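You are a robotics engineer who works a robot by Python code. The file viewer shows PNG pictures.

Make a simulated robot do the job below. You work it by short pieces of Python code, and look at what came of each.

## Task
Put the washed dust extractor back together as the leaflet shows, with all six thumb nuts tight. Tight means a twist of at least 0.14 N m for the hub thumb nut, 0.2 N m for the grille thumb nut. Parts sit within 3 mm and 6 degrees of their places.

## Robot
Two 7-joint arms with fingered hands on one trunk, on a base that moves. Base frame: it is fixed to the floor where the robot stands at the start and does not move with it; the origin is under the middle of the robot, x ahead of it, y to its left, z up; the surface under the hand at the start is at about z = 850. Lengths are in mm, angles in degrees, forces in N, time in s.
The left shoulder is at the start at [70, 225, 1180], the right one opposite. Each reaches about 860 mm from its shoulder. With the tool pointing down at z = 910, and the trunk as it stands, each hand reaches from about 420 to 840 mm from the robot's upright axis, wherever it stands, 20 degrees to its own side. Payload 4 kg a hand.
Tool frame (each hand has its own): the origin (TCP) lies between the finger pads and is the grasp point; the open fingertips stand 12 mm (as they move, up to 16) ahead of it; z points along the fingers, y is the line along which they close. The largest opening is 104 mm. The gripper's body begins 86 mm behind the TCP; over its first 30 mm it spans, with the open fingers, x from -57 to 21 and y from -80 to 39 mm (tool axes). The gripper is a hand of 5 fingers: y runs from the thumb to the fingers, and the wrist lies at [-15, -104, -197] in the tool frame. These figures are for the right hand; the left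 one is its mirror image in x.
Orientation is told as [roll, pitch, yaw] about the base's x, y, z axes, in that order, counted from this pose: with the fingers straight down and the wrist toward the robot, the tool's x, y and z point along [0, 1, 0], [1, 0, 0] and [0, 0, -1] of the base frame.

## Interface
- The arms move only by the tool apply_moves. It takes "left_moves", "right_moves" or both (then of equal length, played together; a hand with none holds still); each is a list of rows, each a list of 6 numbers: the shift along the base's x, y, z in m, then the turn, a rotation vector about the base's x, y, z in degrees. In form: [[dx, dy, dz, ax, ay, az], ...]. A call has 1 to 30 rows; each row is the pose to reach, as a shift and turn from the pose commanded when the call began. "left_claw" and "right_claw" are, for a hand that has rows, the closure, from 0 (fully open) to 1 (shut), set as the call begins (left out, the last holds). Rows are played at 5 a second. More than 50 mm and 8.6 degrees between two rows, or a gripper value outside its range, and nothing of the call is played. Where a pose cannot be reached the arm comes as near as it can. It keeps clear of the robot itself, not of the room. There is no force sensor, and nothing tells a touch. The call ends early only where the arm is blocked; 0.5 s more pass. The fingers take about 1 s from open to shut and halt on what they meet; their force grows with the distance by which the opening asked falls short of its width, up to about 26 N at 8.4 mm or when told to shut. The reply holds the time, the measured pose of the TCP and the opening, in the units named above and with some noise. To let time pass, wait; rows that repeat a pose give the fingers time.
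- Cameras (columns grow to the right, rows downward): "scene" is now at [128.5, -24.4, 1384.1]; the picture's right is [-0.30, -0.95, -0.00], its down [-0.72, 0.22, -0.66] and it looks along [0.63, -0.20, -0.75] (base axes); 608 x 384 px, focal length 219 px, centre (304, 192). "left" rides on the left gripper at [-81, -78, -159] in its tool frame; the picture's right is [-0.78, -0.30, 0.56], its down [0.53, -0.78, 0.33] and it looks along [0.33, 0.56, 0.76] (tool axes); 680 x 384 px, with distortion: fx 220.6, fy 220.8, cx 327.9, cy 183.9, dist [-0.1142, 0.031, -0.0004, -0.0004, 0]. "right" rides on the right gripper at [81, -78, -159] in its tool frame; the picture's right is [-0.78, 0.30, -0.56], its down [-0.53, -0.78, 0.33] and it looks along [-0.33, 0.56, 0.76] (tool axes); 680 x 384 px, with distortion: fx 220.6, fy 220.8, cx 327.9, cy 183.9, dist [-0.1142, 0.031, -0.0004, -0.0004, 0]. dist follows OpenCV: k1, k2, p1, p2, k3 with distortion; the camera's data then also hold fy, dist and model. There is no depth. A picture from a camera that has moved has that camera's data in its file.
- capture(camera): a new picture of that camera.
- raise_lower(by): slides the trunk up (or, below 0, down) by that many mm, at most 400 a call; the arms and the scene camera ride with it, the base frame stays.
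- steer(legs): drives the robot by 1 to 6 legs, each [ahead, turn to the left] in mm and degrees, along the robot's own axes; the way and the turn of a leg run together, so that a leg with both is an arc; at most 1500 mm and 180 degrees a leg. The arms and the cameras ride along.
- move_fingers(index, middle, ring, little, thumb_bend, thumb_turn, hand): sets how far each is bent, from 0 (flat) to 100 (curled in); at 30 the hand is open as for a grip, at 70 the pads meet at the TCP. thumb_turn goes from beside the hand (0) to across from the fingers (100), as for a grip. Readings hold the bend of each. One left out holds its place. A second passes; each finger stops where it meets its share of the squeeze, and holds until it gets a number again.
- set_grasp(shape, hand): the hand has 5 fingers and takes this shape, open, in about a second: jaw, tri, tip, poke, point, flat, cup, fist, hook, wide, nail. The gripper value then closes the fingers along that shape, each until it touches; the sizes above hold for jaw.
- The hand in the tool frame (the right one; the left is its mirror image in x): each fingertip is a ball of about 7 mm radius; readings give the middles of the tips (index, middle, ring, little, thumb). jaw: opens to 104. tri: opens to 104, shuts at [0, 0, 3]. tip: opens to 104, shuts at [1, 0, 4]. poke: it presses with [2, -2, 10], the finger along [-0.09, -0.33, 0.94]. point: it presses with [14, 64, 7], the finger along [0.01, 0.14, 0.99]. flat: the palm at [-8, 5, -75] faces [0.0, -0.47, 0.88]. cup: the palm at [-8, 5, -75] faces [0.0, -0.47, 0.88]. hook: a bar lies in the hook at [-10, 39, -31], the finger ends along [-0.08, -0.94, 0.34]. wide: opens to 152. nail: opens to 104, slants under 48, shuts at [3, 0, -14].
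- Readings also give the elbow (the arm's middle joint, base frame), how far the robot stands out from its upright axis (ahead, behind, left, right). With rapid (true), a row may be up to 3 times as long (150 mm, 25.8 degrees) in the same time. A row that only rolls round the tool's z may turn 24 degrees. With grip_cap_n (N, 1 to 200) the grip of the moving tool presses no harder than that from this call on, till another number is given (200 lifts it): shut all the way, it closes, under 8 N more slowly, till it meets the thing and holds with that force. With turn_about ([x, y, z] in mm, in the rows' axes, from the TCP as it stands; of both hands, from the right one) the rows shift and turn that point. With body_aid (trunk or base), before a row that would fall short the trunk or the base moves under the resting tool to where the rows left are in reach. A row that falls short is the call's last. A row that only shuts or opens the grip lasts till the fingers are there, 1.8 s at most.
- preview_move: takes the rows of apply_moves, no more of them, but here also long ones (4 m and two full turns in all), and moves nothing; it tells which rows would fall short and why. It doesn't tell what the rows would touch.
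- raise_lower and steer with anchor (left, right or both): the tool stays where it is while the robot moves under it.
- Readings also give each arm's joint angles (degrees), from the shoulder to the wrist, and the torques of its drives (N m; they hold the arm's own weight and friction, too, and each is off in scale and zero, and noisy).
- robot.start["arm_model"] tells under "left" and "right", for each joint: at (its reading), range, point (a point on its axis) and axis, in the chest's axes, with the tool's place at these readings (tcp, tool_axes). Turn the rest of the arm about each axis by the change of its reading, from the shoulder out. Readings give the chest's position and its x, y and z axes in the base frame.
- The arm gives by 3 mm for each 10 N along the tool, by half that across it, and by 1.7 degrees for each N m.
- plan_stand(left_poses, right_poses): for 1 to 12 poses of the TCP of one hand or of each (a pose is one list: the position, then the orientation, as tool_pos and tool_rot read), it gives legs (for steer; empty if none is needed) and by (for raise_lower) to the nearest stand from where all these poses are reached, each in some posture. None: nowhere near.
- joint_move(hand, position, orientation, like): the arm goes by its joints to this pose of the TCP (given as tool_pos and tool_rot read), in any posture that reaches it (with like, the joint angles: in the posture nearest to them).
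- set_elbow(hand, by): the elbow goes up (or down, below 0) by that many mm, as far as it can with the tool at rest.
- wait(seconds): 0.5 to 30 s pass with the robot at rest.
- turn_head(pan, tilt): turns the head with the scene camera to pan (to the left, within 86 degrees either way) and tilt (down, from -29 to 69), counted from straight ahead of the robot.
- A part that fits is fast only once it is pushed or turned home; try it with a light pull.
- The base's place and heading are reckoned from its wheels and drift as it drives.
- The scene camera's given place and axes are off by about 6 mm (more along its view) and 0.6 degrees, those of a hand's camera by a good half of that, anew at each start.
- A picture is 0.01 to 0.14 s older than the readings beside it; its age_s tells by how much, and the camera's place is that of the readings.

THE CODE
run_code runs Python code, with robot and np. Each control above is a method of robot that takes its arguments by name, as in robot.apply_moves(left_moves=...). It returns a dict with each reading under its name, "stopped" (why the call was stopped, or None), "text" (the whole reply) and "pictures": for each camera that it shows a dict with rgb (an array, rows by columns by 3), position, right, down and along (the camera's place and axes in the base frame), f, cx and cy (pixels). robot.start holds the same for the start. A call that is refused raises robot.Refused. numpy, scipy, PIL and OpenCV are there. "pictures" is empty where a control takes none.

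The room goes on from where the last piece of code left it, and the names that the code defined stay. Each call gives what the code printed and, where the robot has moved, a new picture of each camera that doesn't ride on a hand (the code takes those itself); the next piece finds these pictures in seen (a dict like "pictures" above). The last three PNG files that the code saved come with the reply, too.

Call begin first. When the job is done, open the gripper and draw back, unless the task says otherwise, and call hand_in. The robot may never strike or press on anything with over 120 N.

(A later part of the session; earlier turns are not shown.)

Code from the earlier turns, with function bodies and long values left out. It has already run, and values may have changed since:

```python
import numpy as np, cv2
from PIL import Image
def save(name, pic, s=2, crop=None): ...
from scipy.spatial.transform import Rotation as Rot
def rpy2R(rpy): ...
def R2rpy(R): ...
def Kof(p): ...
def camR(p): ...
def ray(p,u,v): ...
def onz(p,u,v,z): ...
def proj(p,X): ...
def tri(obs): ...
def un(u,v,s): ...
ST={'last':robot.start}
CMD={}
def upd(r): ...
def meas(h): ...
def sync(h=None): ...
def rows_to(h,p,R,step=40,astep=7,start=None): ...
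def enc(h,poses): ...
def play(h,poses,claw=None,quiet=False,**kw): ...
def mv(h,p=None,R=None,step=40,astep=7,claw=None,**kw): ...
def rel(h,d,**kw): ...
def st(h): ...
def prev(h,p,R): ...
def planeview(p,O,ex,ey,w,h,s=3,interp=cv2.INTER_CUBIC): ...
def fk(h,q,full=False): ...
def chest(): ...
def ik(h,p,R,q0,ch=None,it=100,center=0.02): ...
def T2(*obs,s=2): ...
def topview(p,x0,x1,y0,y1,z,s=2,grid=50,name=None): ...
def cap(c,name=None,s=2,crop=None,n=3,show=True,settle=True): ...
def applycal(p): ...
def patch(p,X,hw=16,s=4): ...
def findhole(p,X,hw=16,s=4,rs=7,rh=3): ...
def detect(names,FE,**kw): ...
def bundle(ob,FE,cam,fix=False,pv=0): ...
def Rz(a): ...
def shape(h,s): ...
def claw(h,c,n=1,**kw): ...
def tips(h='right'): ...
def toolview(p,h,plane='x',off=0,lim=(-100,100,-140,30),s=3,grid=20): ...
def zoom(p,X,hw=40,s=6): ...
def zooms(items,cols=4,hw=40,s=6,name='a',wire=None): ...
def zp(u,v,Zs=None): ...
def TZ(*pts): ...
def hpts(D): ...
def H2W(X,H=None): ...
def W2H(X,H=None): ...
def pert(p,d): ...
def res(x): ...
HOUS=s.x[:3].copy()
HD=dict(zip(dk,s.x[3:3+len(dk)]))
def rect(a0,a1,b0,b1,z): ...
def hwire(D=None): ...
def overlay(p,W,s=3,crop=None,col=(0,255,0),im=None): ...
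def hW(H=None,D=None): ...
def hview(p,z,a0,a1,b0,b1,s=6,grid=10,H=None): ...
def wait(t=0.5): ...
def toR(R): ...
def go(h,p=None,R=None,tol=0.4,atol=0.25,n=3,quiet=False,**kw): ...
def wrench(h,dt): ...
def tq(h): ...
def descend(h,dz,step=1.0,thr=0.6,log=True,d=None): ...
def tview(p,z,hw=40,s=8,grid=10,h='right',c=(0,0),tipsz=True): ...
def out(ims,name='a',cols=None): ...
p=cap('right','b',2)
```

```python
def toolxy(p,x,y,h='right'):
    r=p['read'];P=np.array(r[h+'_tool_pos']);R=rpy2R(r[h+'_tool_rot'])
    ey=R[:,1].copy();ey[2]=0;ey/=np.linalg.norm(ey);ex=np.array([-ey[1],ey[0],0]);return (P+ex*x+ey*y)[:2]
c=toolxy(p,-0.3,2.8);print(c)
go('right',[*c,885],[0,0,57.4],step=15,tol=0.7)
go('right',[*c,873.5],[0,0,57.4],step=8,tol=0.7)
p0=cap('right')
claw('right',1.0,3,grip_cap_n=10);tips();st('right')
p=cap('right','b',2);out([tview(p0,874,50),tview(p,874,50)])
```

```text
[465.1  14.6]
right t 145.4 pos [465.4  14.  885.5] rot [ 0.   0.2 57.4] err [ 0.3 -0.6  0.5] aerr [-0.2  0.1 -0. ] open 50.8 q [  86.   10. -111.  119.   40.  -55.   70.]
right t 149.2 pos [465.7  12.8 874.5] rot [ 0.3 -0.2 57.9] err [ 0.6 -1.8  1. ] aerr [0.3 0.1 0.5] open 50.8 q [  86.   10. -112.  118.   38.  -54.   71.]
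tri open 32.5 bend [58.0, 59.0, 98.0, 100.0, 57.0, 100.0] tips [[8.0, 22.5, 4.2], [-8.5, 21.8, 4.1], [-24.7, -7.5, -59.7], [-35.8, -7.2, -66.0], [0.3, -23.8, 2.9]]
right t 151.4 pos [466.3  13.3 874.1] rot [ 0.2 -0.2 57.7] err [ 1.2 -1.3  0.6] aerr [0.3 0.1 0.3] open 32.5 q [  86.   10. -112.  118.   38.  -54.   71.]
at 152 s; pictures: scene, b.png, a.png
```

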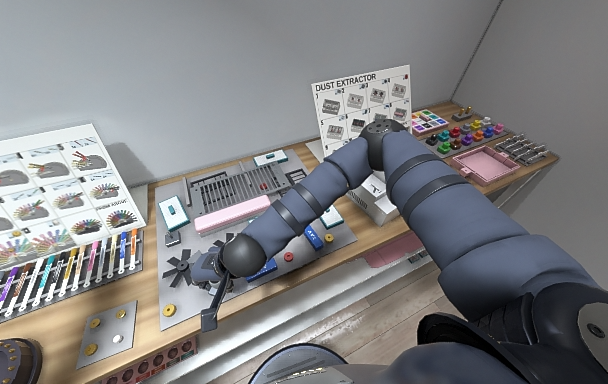

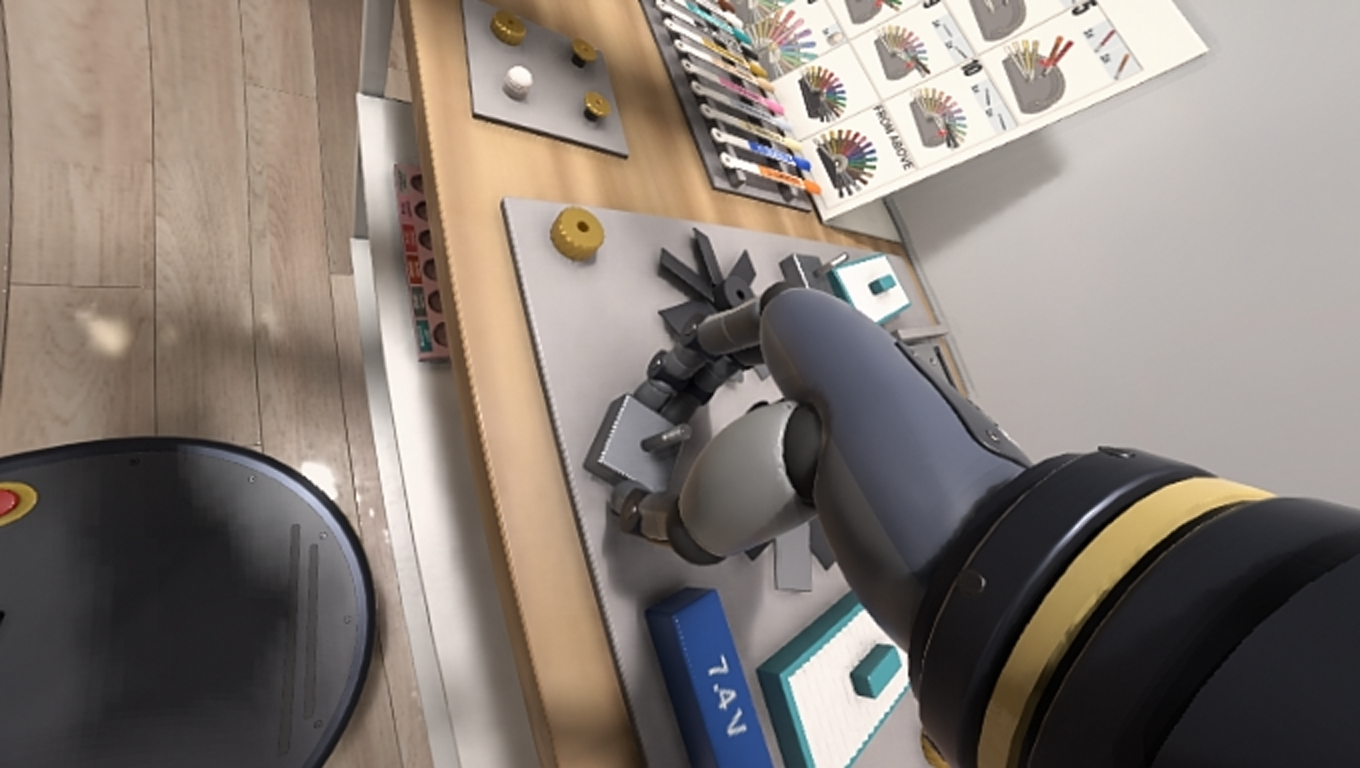

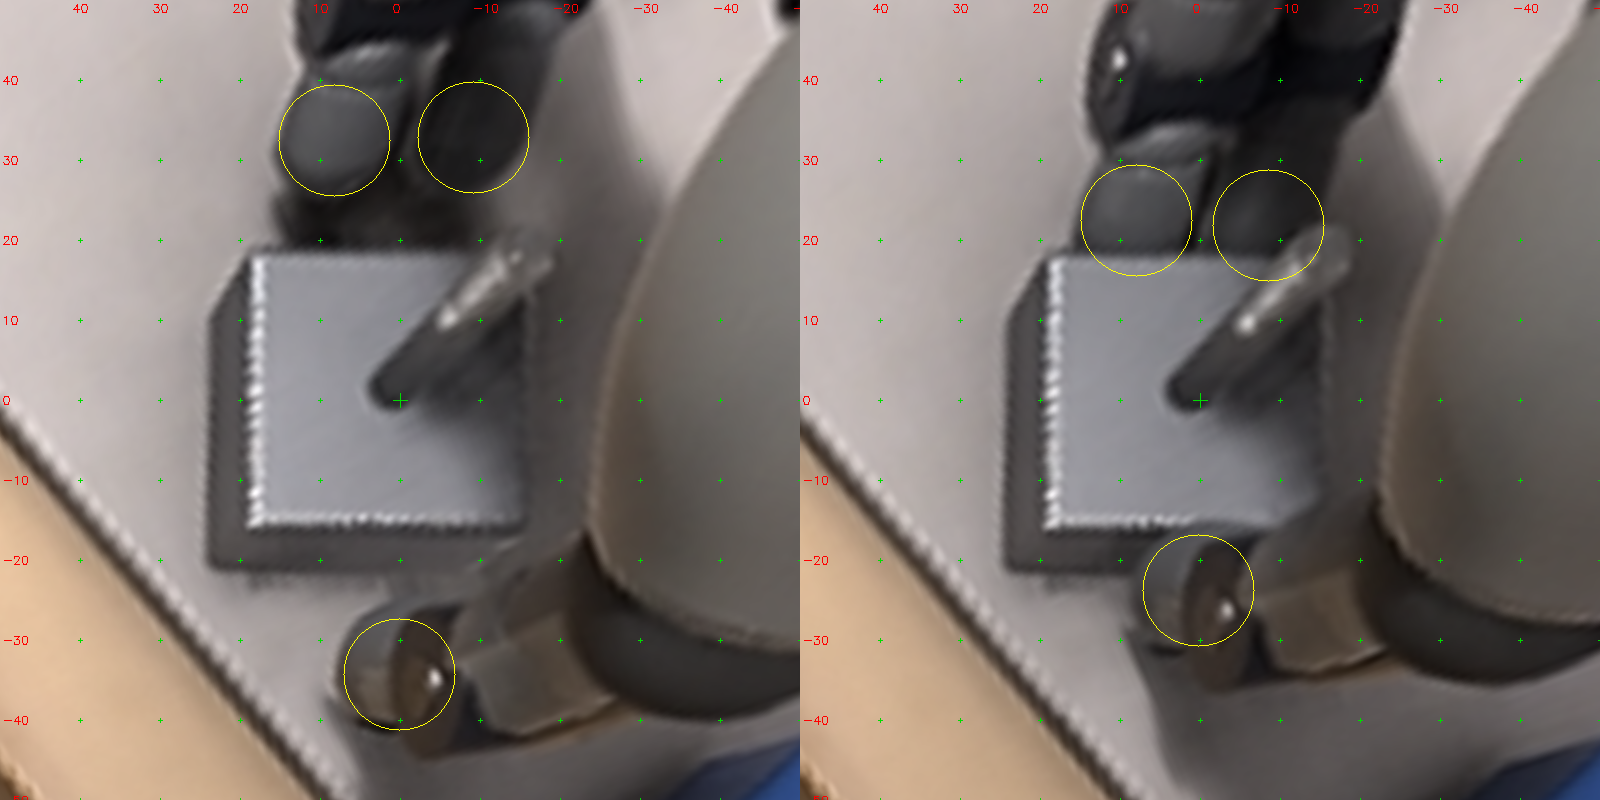

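```python
rel('right',[0,0,30],step=10);rel('right',[0,0,110])
SL=H2W([0,HD['sb'],0])[:2];SR=H2W([0,-HD['sb'],0])[:2];print(SL,SR)
mv('right',[600,-250,1020],[0,0,0])
prev('right',[*SL,1000],[0,0,HOUS[2]-90])
go('right',[*SL,990],[0,0,HOUS[2]-90],tol=0.8);tips();print(ST['last']['right_elbow'])
p=cap('right','b',2)
out([tview(p,meas('right')[0][2],40),tview(p,HD['zs'],40)])
Image.fromarray(overlay(p,hW(),3,(100,60,500,384))).save('c.png')
```

```text
right t 153.0 pos [466.   12.5 904.2] rot [ 0.2 -0.2 57.7] err [ 0.9 -2.1  0.7] aerr [0.3 0.1 0.3] open 32.3 q [  89.   10. -109.  120.   43.  -55.   70.]
right t 154.1 pos [ 463.8   11.7 1014.9] rot [ 0.2 -0.2 57.7] err [-1.3 -2.9  1.4] aerr [0.3 0.1 0.3] open 32.3 q [102.  12. -99. 124.  62. -58.  65.]
[ 644.3 -495.9] [ 684.6 -623.2]
right t 156.7 pos [ 601.6 -250.6 1020.6] rot [ 0.  -0.3  0.3] err [ 1.6 -0.6  0.6] aerr [ 0.  -0.3  0.3] open 29.9 q [ 107.   48. -105.  128.   59.  -75.   85.]
every row is in reach
right fingertips at the last pose, as now bent (base frame): [[660.0, -515.0, 997.0], [643.0, -519.0, 997.0], [620.0, -499.0, 1066.0], [608.0, -502.0, 1071.0], [639.0, -474.0, 998.0]]
right t 161.2 pos [ 645.  -496.5  990. ] rot [  0.    0.  -72.5] err [ 0.7 -0.6  0. ] aerr [ 0.  -0.  -0.1] open 30.5 q [ 102.   59. -109.  105.   61.  -98.  117.]
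tri open 30.5 bend [58.0, 59.0, 100.0, 100.0, 58.0, 100.0] tips [[9.3, 21.7, 4.4], [-10.0, 21.6, 3.7], [-24.5, -4.7, -64.7], [-37.2, -5.7, -69.5], [0.7, -24.3, 2.5]]
[365.8, -600.8, 1237.0]
at 162 s; pictures: scene, b.png, a.png, c.png
```

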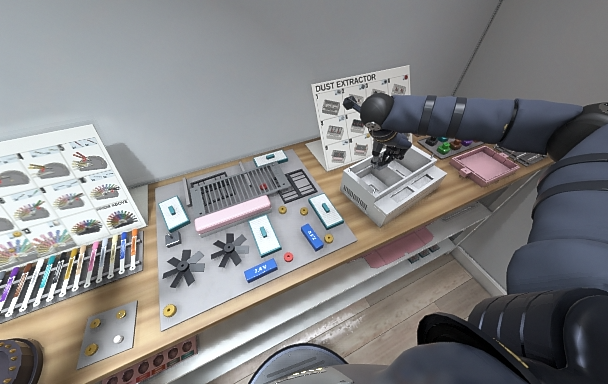

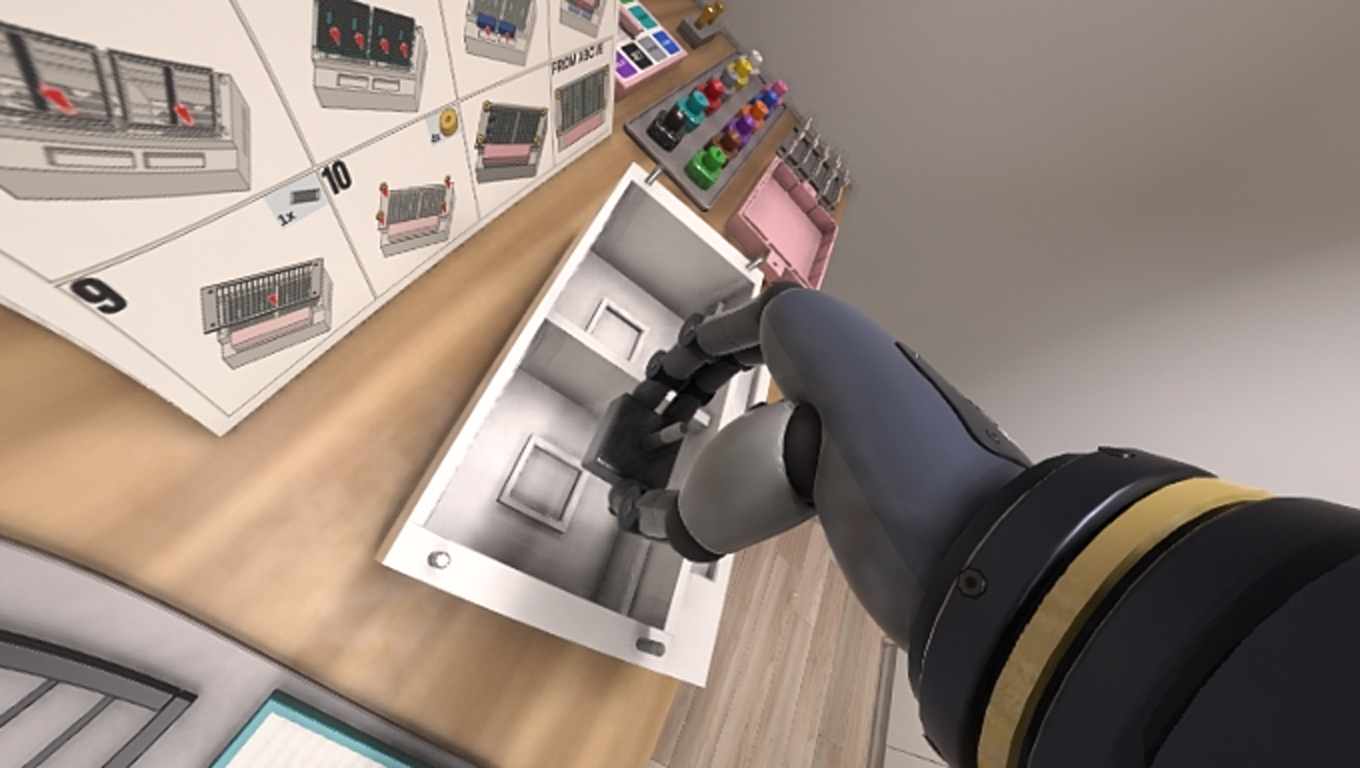

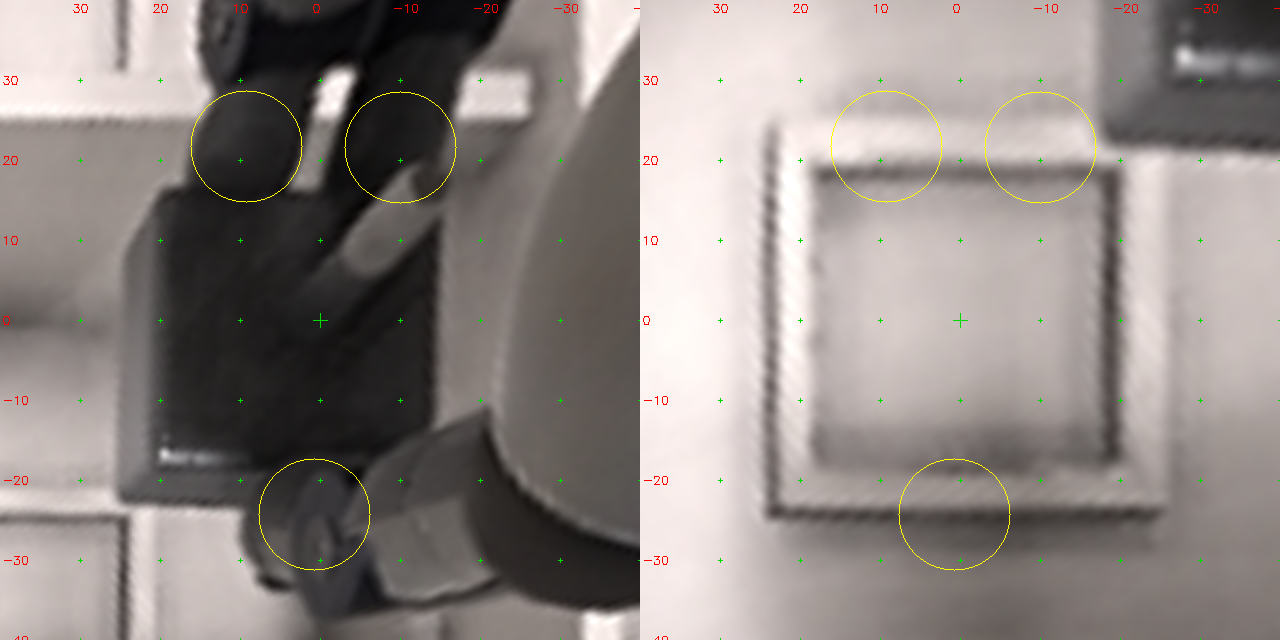

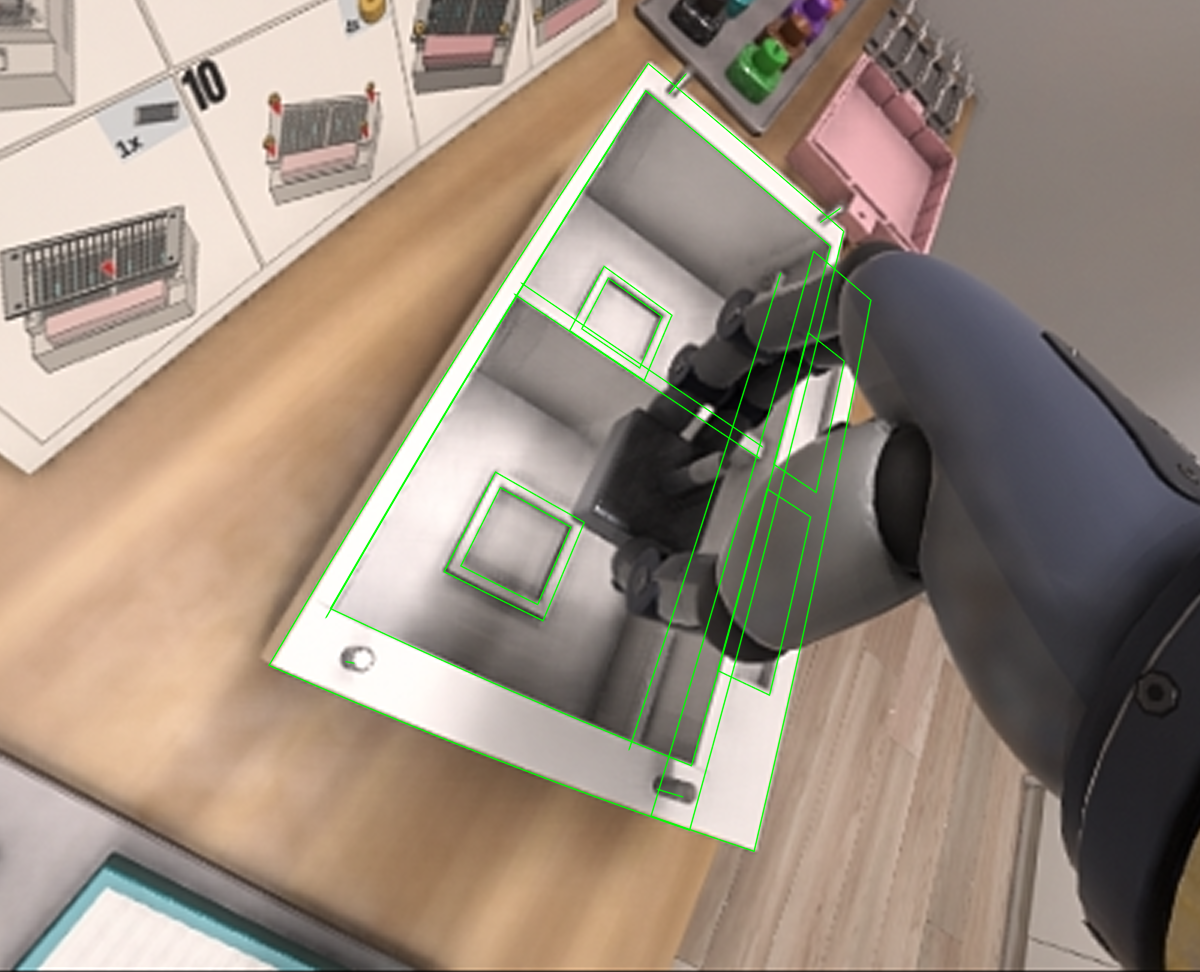

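```python
def force(h,dt):
    r=ST['last'];c,Rc=chest();P,Rq,pts,axs=fk(h,r[h+'_joint angles'],True)
    Jv=np.cross(axs,(P-pts)/1000);Wt=1/np.array([.3,.3,.15,.2,.1,.1,.04])
    return -np.linalg.lstsq(Jv*Wt[:,None],np.array(dt)*Wt,rcond=None)[0]
def descend(h,dz,step=1.0,thr=1.5,fthr=2.5,log=True,d=None,t0=None):
    d=np.array([0,0,-1.]) if d is None else np.array(d,float)
    e0=meas(h)[0]-CMD[h][0];hist=[tq(h) if t0 is None else t0]
    for i in range(int(round(dz/step))):
        r=play(h,[(CMD[h][0]+d*step,CMD[h][1])],quiet=True)
        e=meas(h)[0]-CMD[h][0]-e0;ref=np.median(hist[-5:-1] if len(hist)>1 else hist,0);F=force(h,tq(h)-ref);hist.append(tq(h))
        if log: print('p',meas(h)[0],'e',e,'F',F,'op',ST['last'][h+'_opening'])
        if -(e@d)>thr or -(F@d)>fthr or np.linalg.norm(F)>2.2*fthr or r['stopped']: print('contact at',meas(h)[0],'F',F,'e',e); return True
    return False
c=toolxy(p,-0.7-2.0,0.3);yw=HOUS[2]-90
go('right',[*c,950],[0,0,yw],step=15,tol=0.7)
descend('right',50,5,thr=2.5,fthr=3)
p=cap('right','b',2);st('right')
out([tview(p,meas('right')[0][2],40),tview(p,HD['zs'],40)])
```

```text
right t 165.8 pos [ 642.7 -496.9  952.1] rot [  0.    0.  -72.5] err [0.2 0.6 2.1] aerr [ 0.   0.  -0.1] open 31.2 q [  99.   59. -111.  105.   58.  -94.  120.]
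p [ 642.9 -496.8  945.2] e [ 0.2  0.1 -1.9] F [-0.2  0.3  0.4] op 31.2
p [ 643.9 -497.4  939.4] e [ 1.2 -0.5 -2.7] F [ 0.3  0.2 -0.2] op 31.2
p [ 642.2 -497.8  936. ] e [-0.5 -0.9 -1.1] F [ 0.7  0.1 -0.5] op 31.2
p [ 641.5 -496.7  932.8] e [-1.2  0.2  0.7] F [ 0.3  0.2 -0.5] op 31.2
p [ 642.7 -497.8  926.1] e [ 0.  -0.9 -1. ] F [ 0.5  0.1 -0.8] op 31.2
p [ 641.6 -499.2  920.8] e [-1.1 -2.3 -1.3] F [ 1.  -0.4 -0.9] op 31.2
p [ 642.2 -497.9  916.5] e [-0.5 -1.  -0.6] F [ 0.4 -0.1 -0.3] op 31.2
p [ 642.2 -498.9  911. ] e [-0.5 -2.  -1.1] F [ 0.5 -0.  -0.1] op 30.8
p [ 642.9 -498.3  907.1] e [ 0.2 -1.4  0. ] F [ 1.   0.4 -0.8] op 30.7
p [ 642.  -497.5  901.4] e [-0.7 -0.6 -0.7] F [ 0.3  0.2 -0.2] op 30.7
right t 172.1 pos [ 641.8 -497.4  901.4] rot [  0.    0.  -72.5] err [-0.7  0.1  1.4] aerr [ 0.   0.  -0.1] open 31.3 q [  92.   58. -112.  102.   54.  -89.  123.]
at 172 s; pictures: scene, b.png, a.png
```

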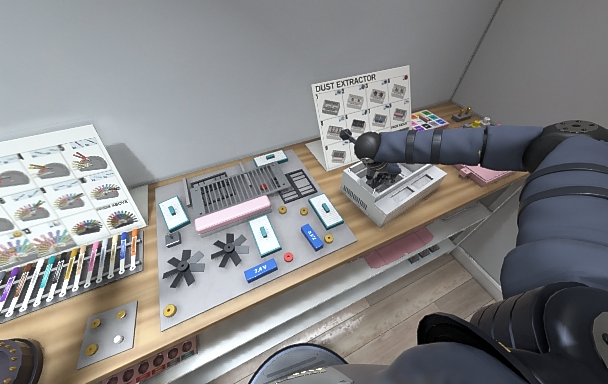

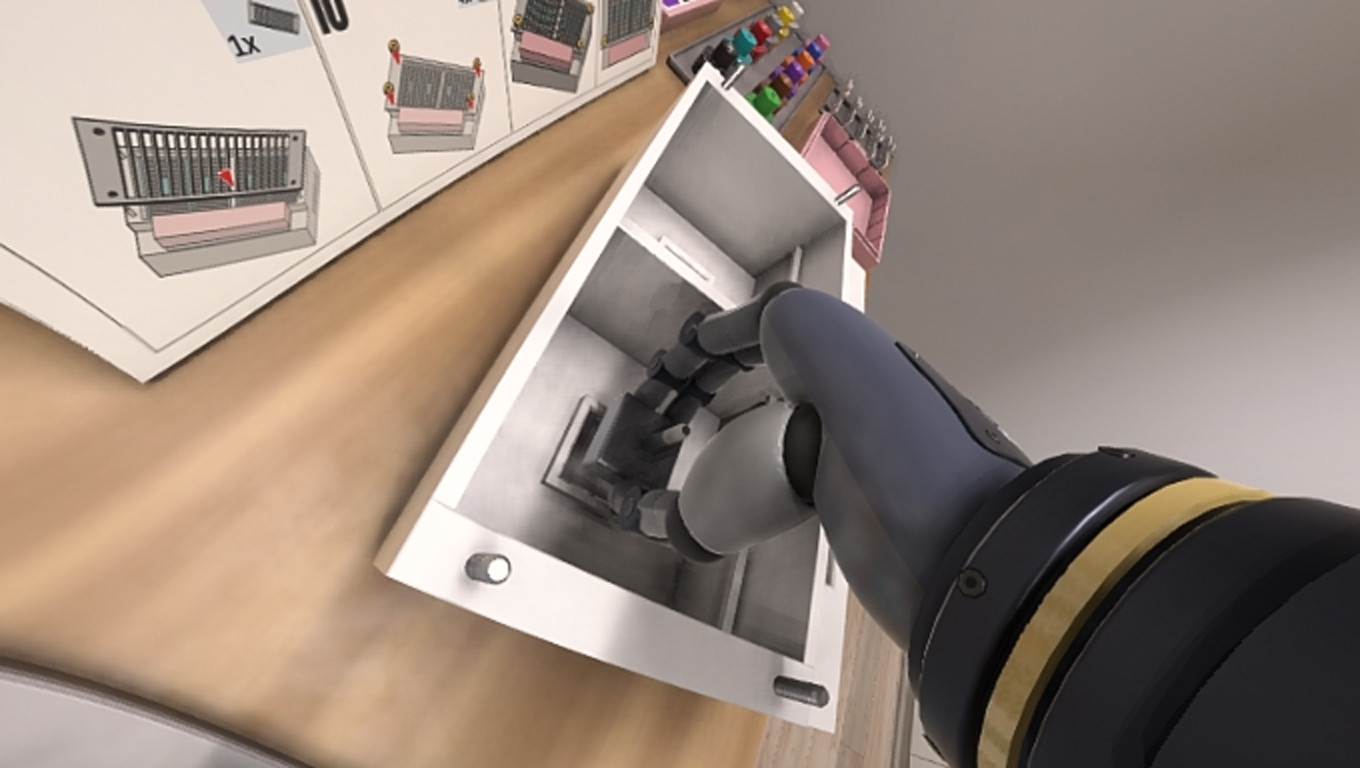

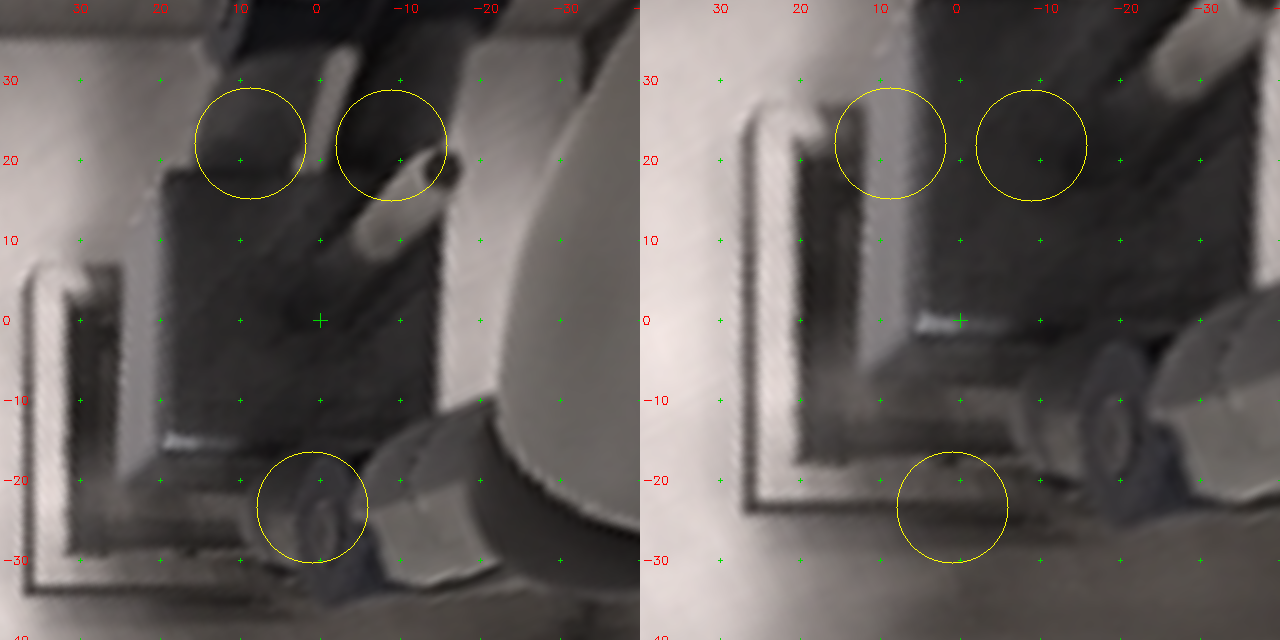

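```python
ey=CMD['right'][1][:,1]
rel('right',ey*0.7+[0,0,-4],quiet=True)
hit=descend('right',12,4,thr=3,fthr=2.5)
if not hit: descend('right',12,1,thr=2.5,fthr=2.0)
p=cap('right','b',2);st('right');print(CMD['right'][0])
out([tview(p,meas('right')[0][2],40),tview(p,HD['zs'],40)])
```

```text
p [ 642.1 -499.7  893.9] e [ 0.  -0.1  1.6] F [ 0.   0.1 -0.2] op 31.3
p [ 642.  -498.6  888.3] e [-0.1  1.   0. ] F [ 0.4  0.1 -0.6] op 31.3
p [ 643.  -499.3  885.1] e [0.9 0.3 0.8] F [ 0.6  0.  -0.4] op 30.4
p [ 643.  -499.3  883.5] e [ 0.   0.  -0.6] F [ 0.   0.1 -0.1] op 30.4
p [ 642.6 -498.3  882.8] e [-0.4  1.  -0.3] F [ 0.6  0.2 -0.3] op 30.4
p [ 642.7 -498.2  882.5] e [-0.3  1.1  0.4] F [-0.2  0.1  0.4] op 30.4
p [ 642.1 -497.8  882.7] e [-0.9  1.5  1.6] F [-0.7  0.7  1.4] op 30.9
p [ 642.4 -498.2  881.7] e [-0.6  1.1  1.6] F [-1.2  1.   1.8] op 31.4
p [ 642.4 -498.3  881.6] e [-0.6  1.   2.5] F [-0.5  1.6  2.2] op 31.4
contact at [ 642.4 -498.3  881.6] F [-0.5  1.6  2.2] e [-0.6  1.   2.5]
right t 177.2 pos [ 642.2 -498.3  881.5] rot [  0.    0.  -72.4] err [-0.5 -0.1  3.5] aerr [0. 0. 0.] open 31.5 q [  90.   57. -112.  101.   53.  -88.  124.]
[ 642.7 -498.2  878. ]
at 177 s; pictures: scene, b.png, a.png
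```

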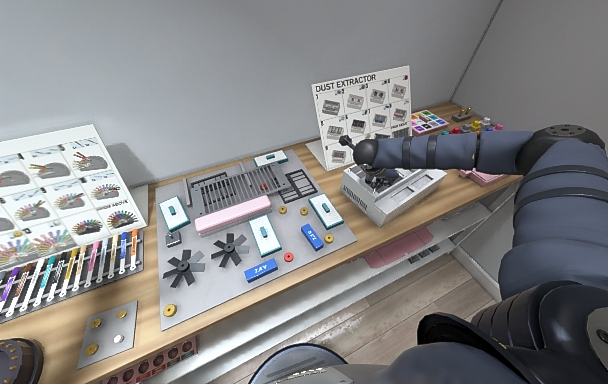

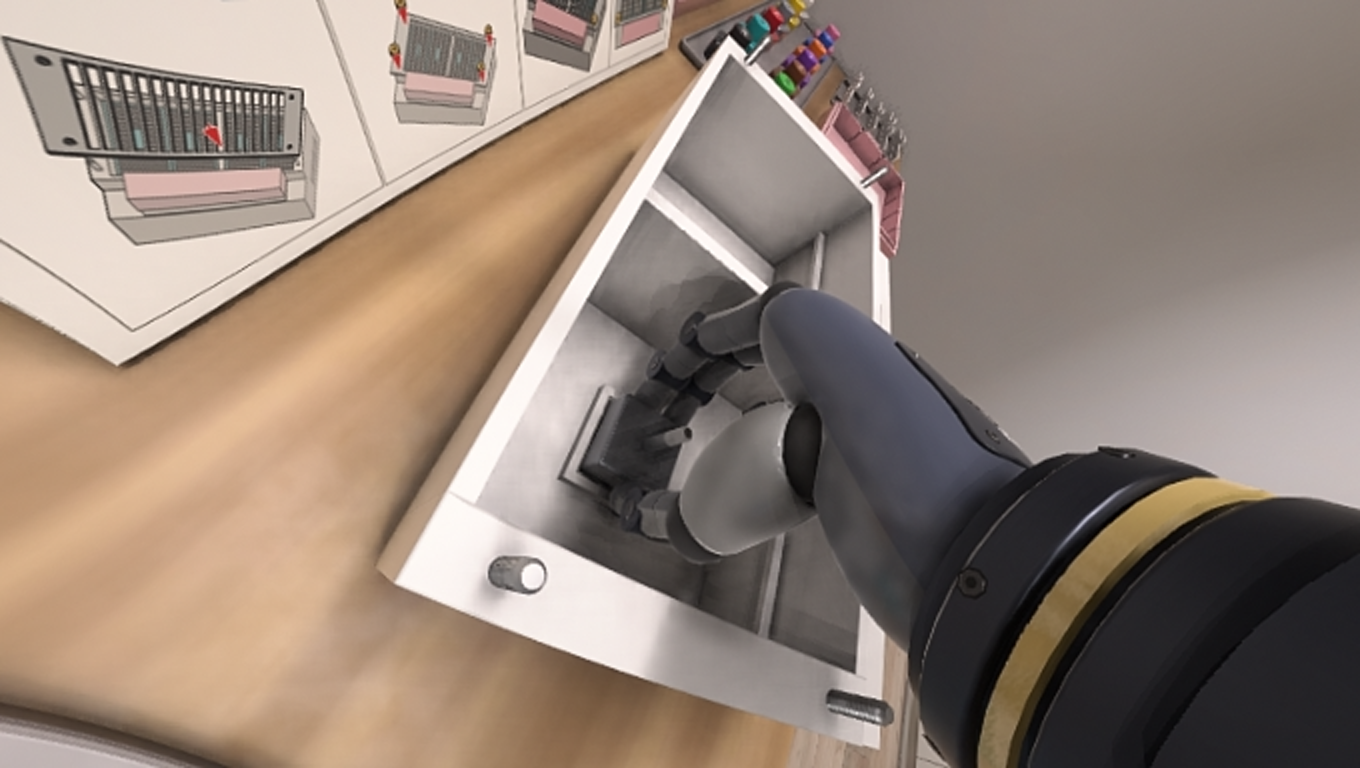

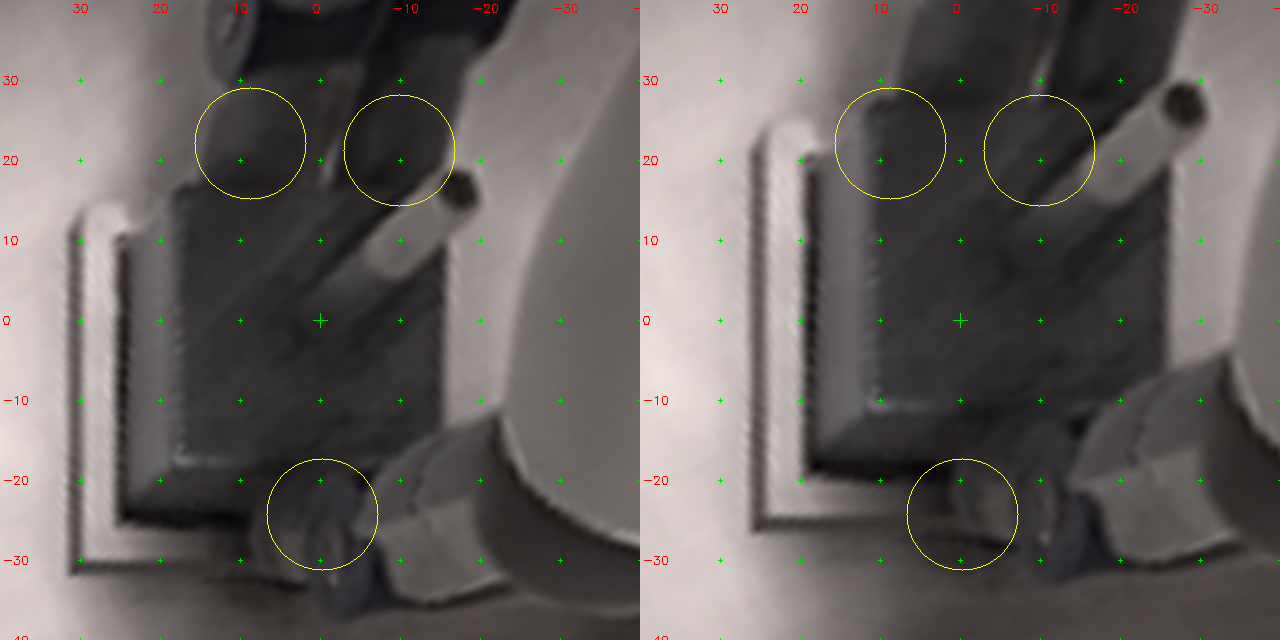

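```python
rel('right',[0,0,2],quiet=True)
claw('right',0.62,3);tips()
p=cap('right')
rel('right',[0,0,50],step=15)
p2=cap('right','b',2)
out([tview(p,875,40),tview(p2,875,40),tview(p2,HD['zs'],40)])
```

```text
tri open 38.8 bend [57.0, 56.0, 100.0, 100.0, 53.0, 100.0] tips [[9.1, 24.3, 3.7], [-7.5, 24.6, 4.1], [-24.5, -4.7, -64.7], [-37.2, -5.7, -69.5], [0.5, -29.6, 3.2]]
right t 181.0 pos [ 642.5 -497.2  931.8] rot [  0.    0.  -72.5] err [-0.2  1.   1.8] aerr [ 0.   0.  -0.1] open 37.7 q [  94.   58. -109.  104.   56.  -93.  121.]
at 181 s; pictures: scene, b.png, a.png
```

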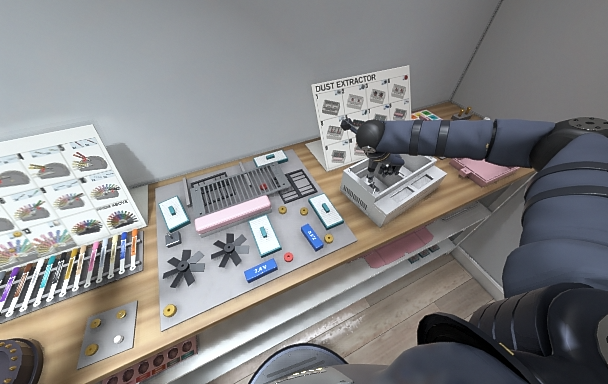

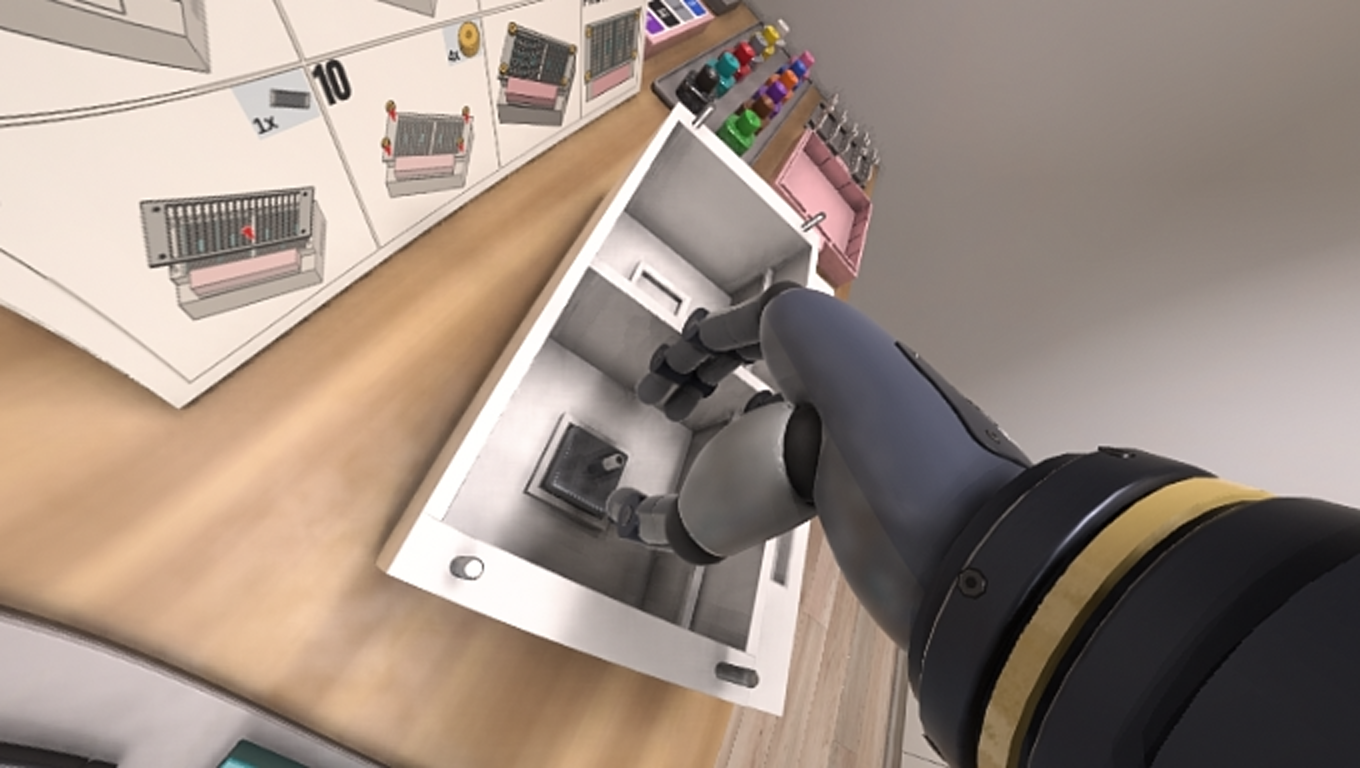

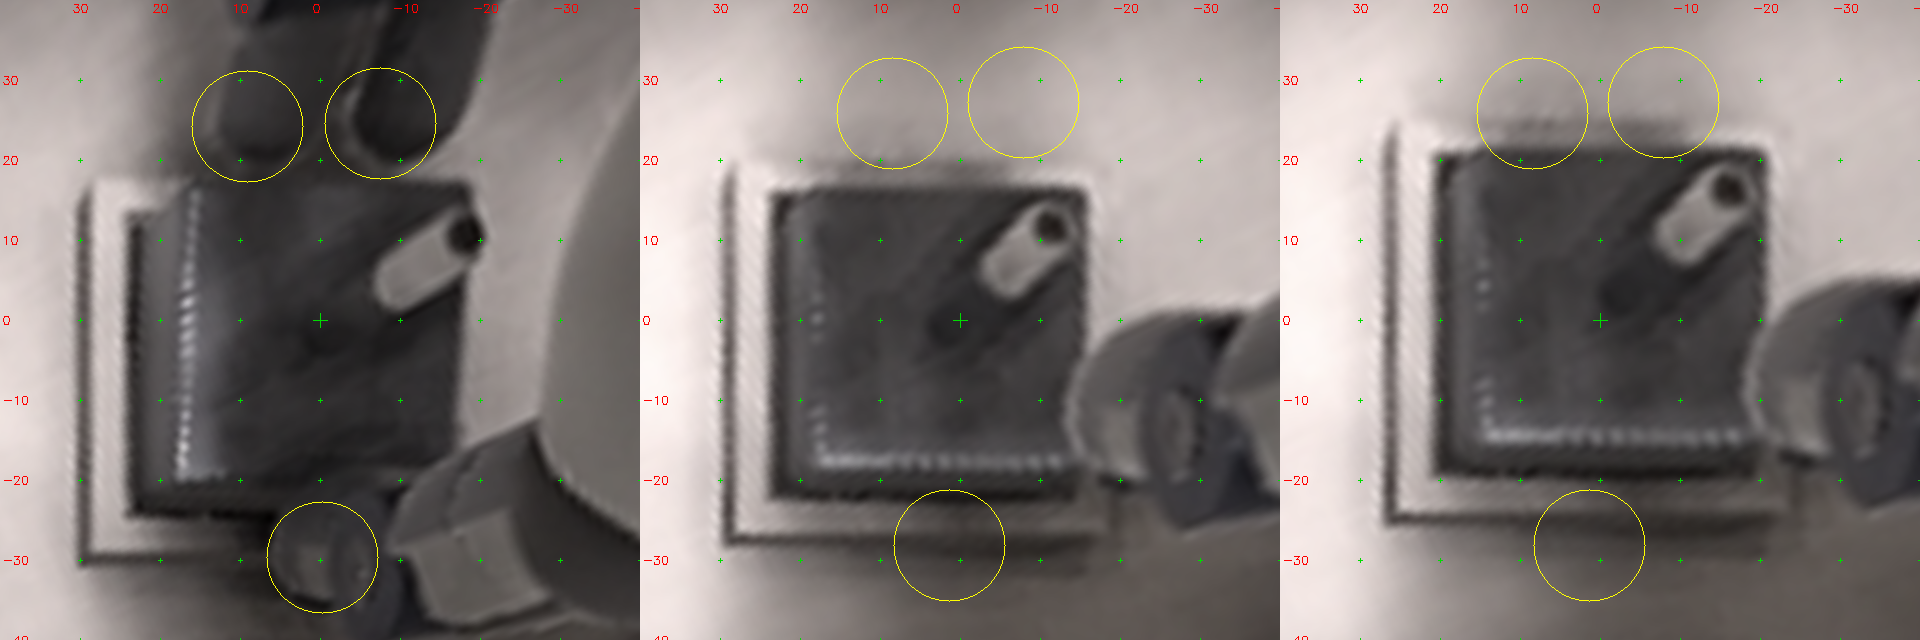

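```python
rel('right',[0,0,60],step=20)
T=[]
for d in [(0,0,0),(1,0,0),(1,0,0),(1,0,0),(0,1,0),(0,1,0),(0,1,0),(-2,0,0),(0,-2,0),(-1,-1,0),(20,0,0),(-20,0,0),(0,-30,20),(0,30,-20)]:
    rel('right',d,quiet=True);p=cap('right');T.append((CMD['right'][0].copy(),meas('right')[0],p))
ref=T[0][2]
def gv(p): return cv2.cvtColor(hview(p,HD['zt'],-80,80,110,160,4,0),cv2.COLOR_RGB2GRAY).astype(np.float32)
g0=gv(ref)
mask=np.zeros(g0.shape,np.uint8);mask[:300,:]=255
for c,m,p in T:
    q=dict(ref);q['rgb']=p['rgb'];q['position']=ref['position']+c-T[0][0]
    W=np.eye(2,3,dtype=np.float32)
    cc,W=cv2.findTransformECC(g0[:300],gv(q)[:300],W,cv2.MOTION_TRANSLATION,(3,100,1e-6),None,5)
    d=Rz(HOUS[2])@np.array([W[1,2],W[0,2],0])/4
    print('cmd',c-T[0][0],'reading-cmd',m-T[0][1]-(c-T[0][0]),'image-cmd',np.round(d[:2],2).tolist(),round(cc,3))
```

```text
right t 182.5 pos [ 642.9 -497.2  992.8] rot [  0.2   0.  -72.4] err [0.2 1.  2.8] aerr [ 0.1 -0.2  0. ] open 37.7 q [ 105.   59. -112.  105.   62.  -97.  117.]
cmd [0. 0. 0.] reading-cmd [0. 0. 0.] image-cmd [-0.0, -0.0] 1.0
cmd [1. 0. 0.] reading-cmd [ 1.4  1.2 -1.4] image-cmd [0.18, 0.86] 0.996
cmd [2. 0. 0.] reading-cmd [ 1.2  0.9 -1.5] image-cmd [0.25, 0.59] 0.993
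cmd [3. 0. 0.] reading-cmd [ 1.3  2.  -1.2] image-cmd [-0.16, 0.4] 0.99
cmd [3. 1. 0.] reading-cmd [ 0.4  1.2 -1.9] image-cmd [-0.67, 0.7] 0.985
cmd [3. 2. 0.] reading-cmd [ 0.1  1.9 -0.8] image-cmd [-1.19, 1.09] 0.991
cmd [3. 3. 0.] reading-cmd [ 0.4  2.1 -1.6] image-cmd [-0.83, 1.04] 0.988
cmd [1. 3. 0.] reading-cmd [ 0.3  1.  -1.6] image-cmd [-0.8, 0.84] 0.996
cmd [1. 1. 0.] reading-cmd [ 0.4  2.5 -2. ] image-cmd [-0.94, 1.43] 0.997
cmd [0. 0. 0.] reading-cmd [ 0.2  1.7 -1.2] image-cmd [-0.15, 1.47] 0.997
cmd [20.  0.  0.] reading-cmd [ 0.9  1.2 -0.7] image-cmd [-0.25, 0.35] 0.807
cmd [0. 0. 0.] reading-cmd [-0.2  0.   0.9] image-cmd [-1.44, -0.16] 0.996
cmd [  0. -30.  20.] reading-cmd [0.3 0.4 0. ] image-cmd [-0.63, -1.05] 0.901
cmd [0. 0. 0.] reading-cmd [ 3.   2.4 -1.4] image-cmd [1.42, 0.76] 0.993
at 198 s; pictures: scene
```

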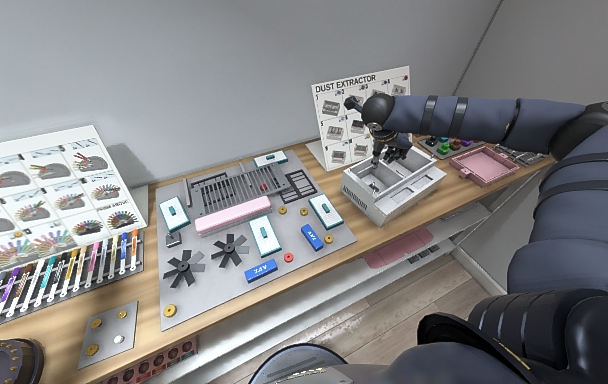

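```python
def go(h,p=None,R=None,tol=1.2,atol=0.5,n=1,quiet=False,**kw):
    p=CMD[h][0].copy() if p is None else np.array(p,float); R=CMD[h][1].copy() if R is None else toR(R)
    r=mv(h,p,R,quiet=True,**kw)
    for i in range(n):
        if r['stopped']: break
        wait(0.5);pm,Rm=meas(h)
        ea=np.degrees(np.linalg.norm(Rot.from_matrix(Rm@R.T).as_rotvec()))
        if np.abs(pm-p).max()<tol and ea<atol: break
        if np.linalg.norm(pm-p)>8: print('LARGE ERR',pm-p);break
        CMD[h]=(p+0.7*(pm-p),Rm if ea>=atol else R); r=mv(h,p,R,quiet=True)
    if not quiet: st(h)
    return r
rel('right',[0,0,30],quiet=True)
mv('right',[620,-200,1020],[0,0,10],claw=0.52)
prev('right',[639.6,133,880],[0,0,98])
```

```text
right t 201.3 pos [ 619.4 -200.3 1021.2] rot [-0.1 -0.1 10. ] err [-0.6 -0.3  1.2] aerr [-0.1 -0.1 -0. ] open 47.5 q [ 104.   41. -104.  121.   60.  -70.   78.]
every row is in reach
right fingertips at the last pose, as now bent (base frame): [[626.0, 163.0, 877.0], [643.0, 166.0, 877.0], [666.0, 130.0, 936.0], [678.0, 130.0, 943.0], [644.0, 100.0, 878.0]]
at 201 s; pictures: scene
```

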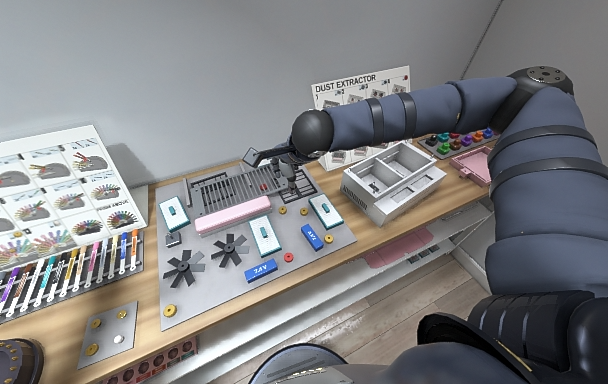

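```python
mv('right',[639.6,133,980],[0,0,98],quiet=True)
go('right',[639.6,133,912],[0,0,98],step=20);print(ST['last']['right_elbow'])
p=cap('right','b',2);out(tview(p,874,60,6))
```

```text
right t 207.6 pos [640.2 131.5 912.4] rot [ 0.2  0.  98. ] err [ 0.6 -1.5  0.4] aerr [-0.   0.2  0. ] open 47.5 q [ 78. -15. -88.  43. 106. -58. -49.]
[489.5, -222.2, 1141.9]
at 208 s; pictures: scene, b.png, a.png
```

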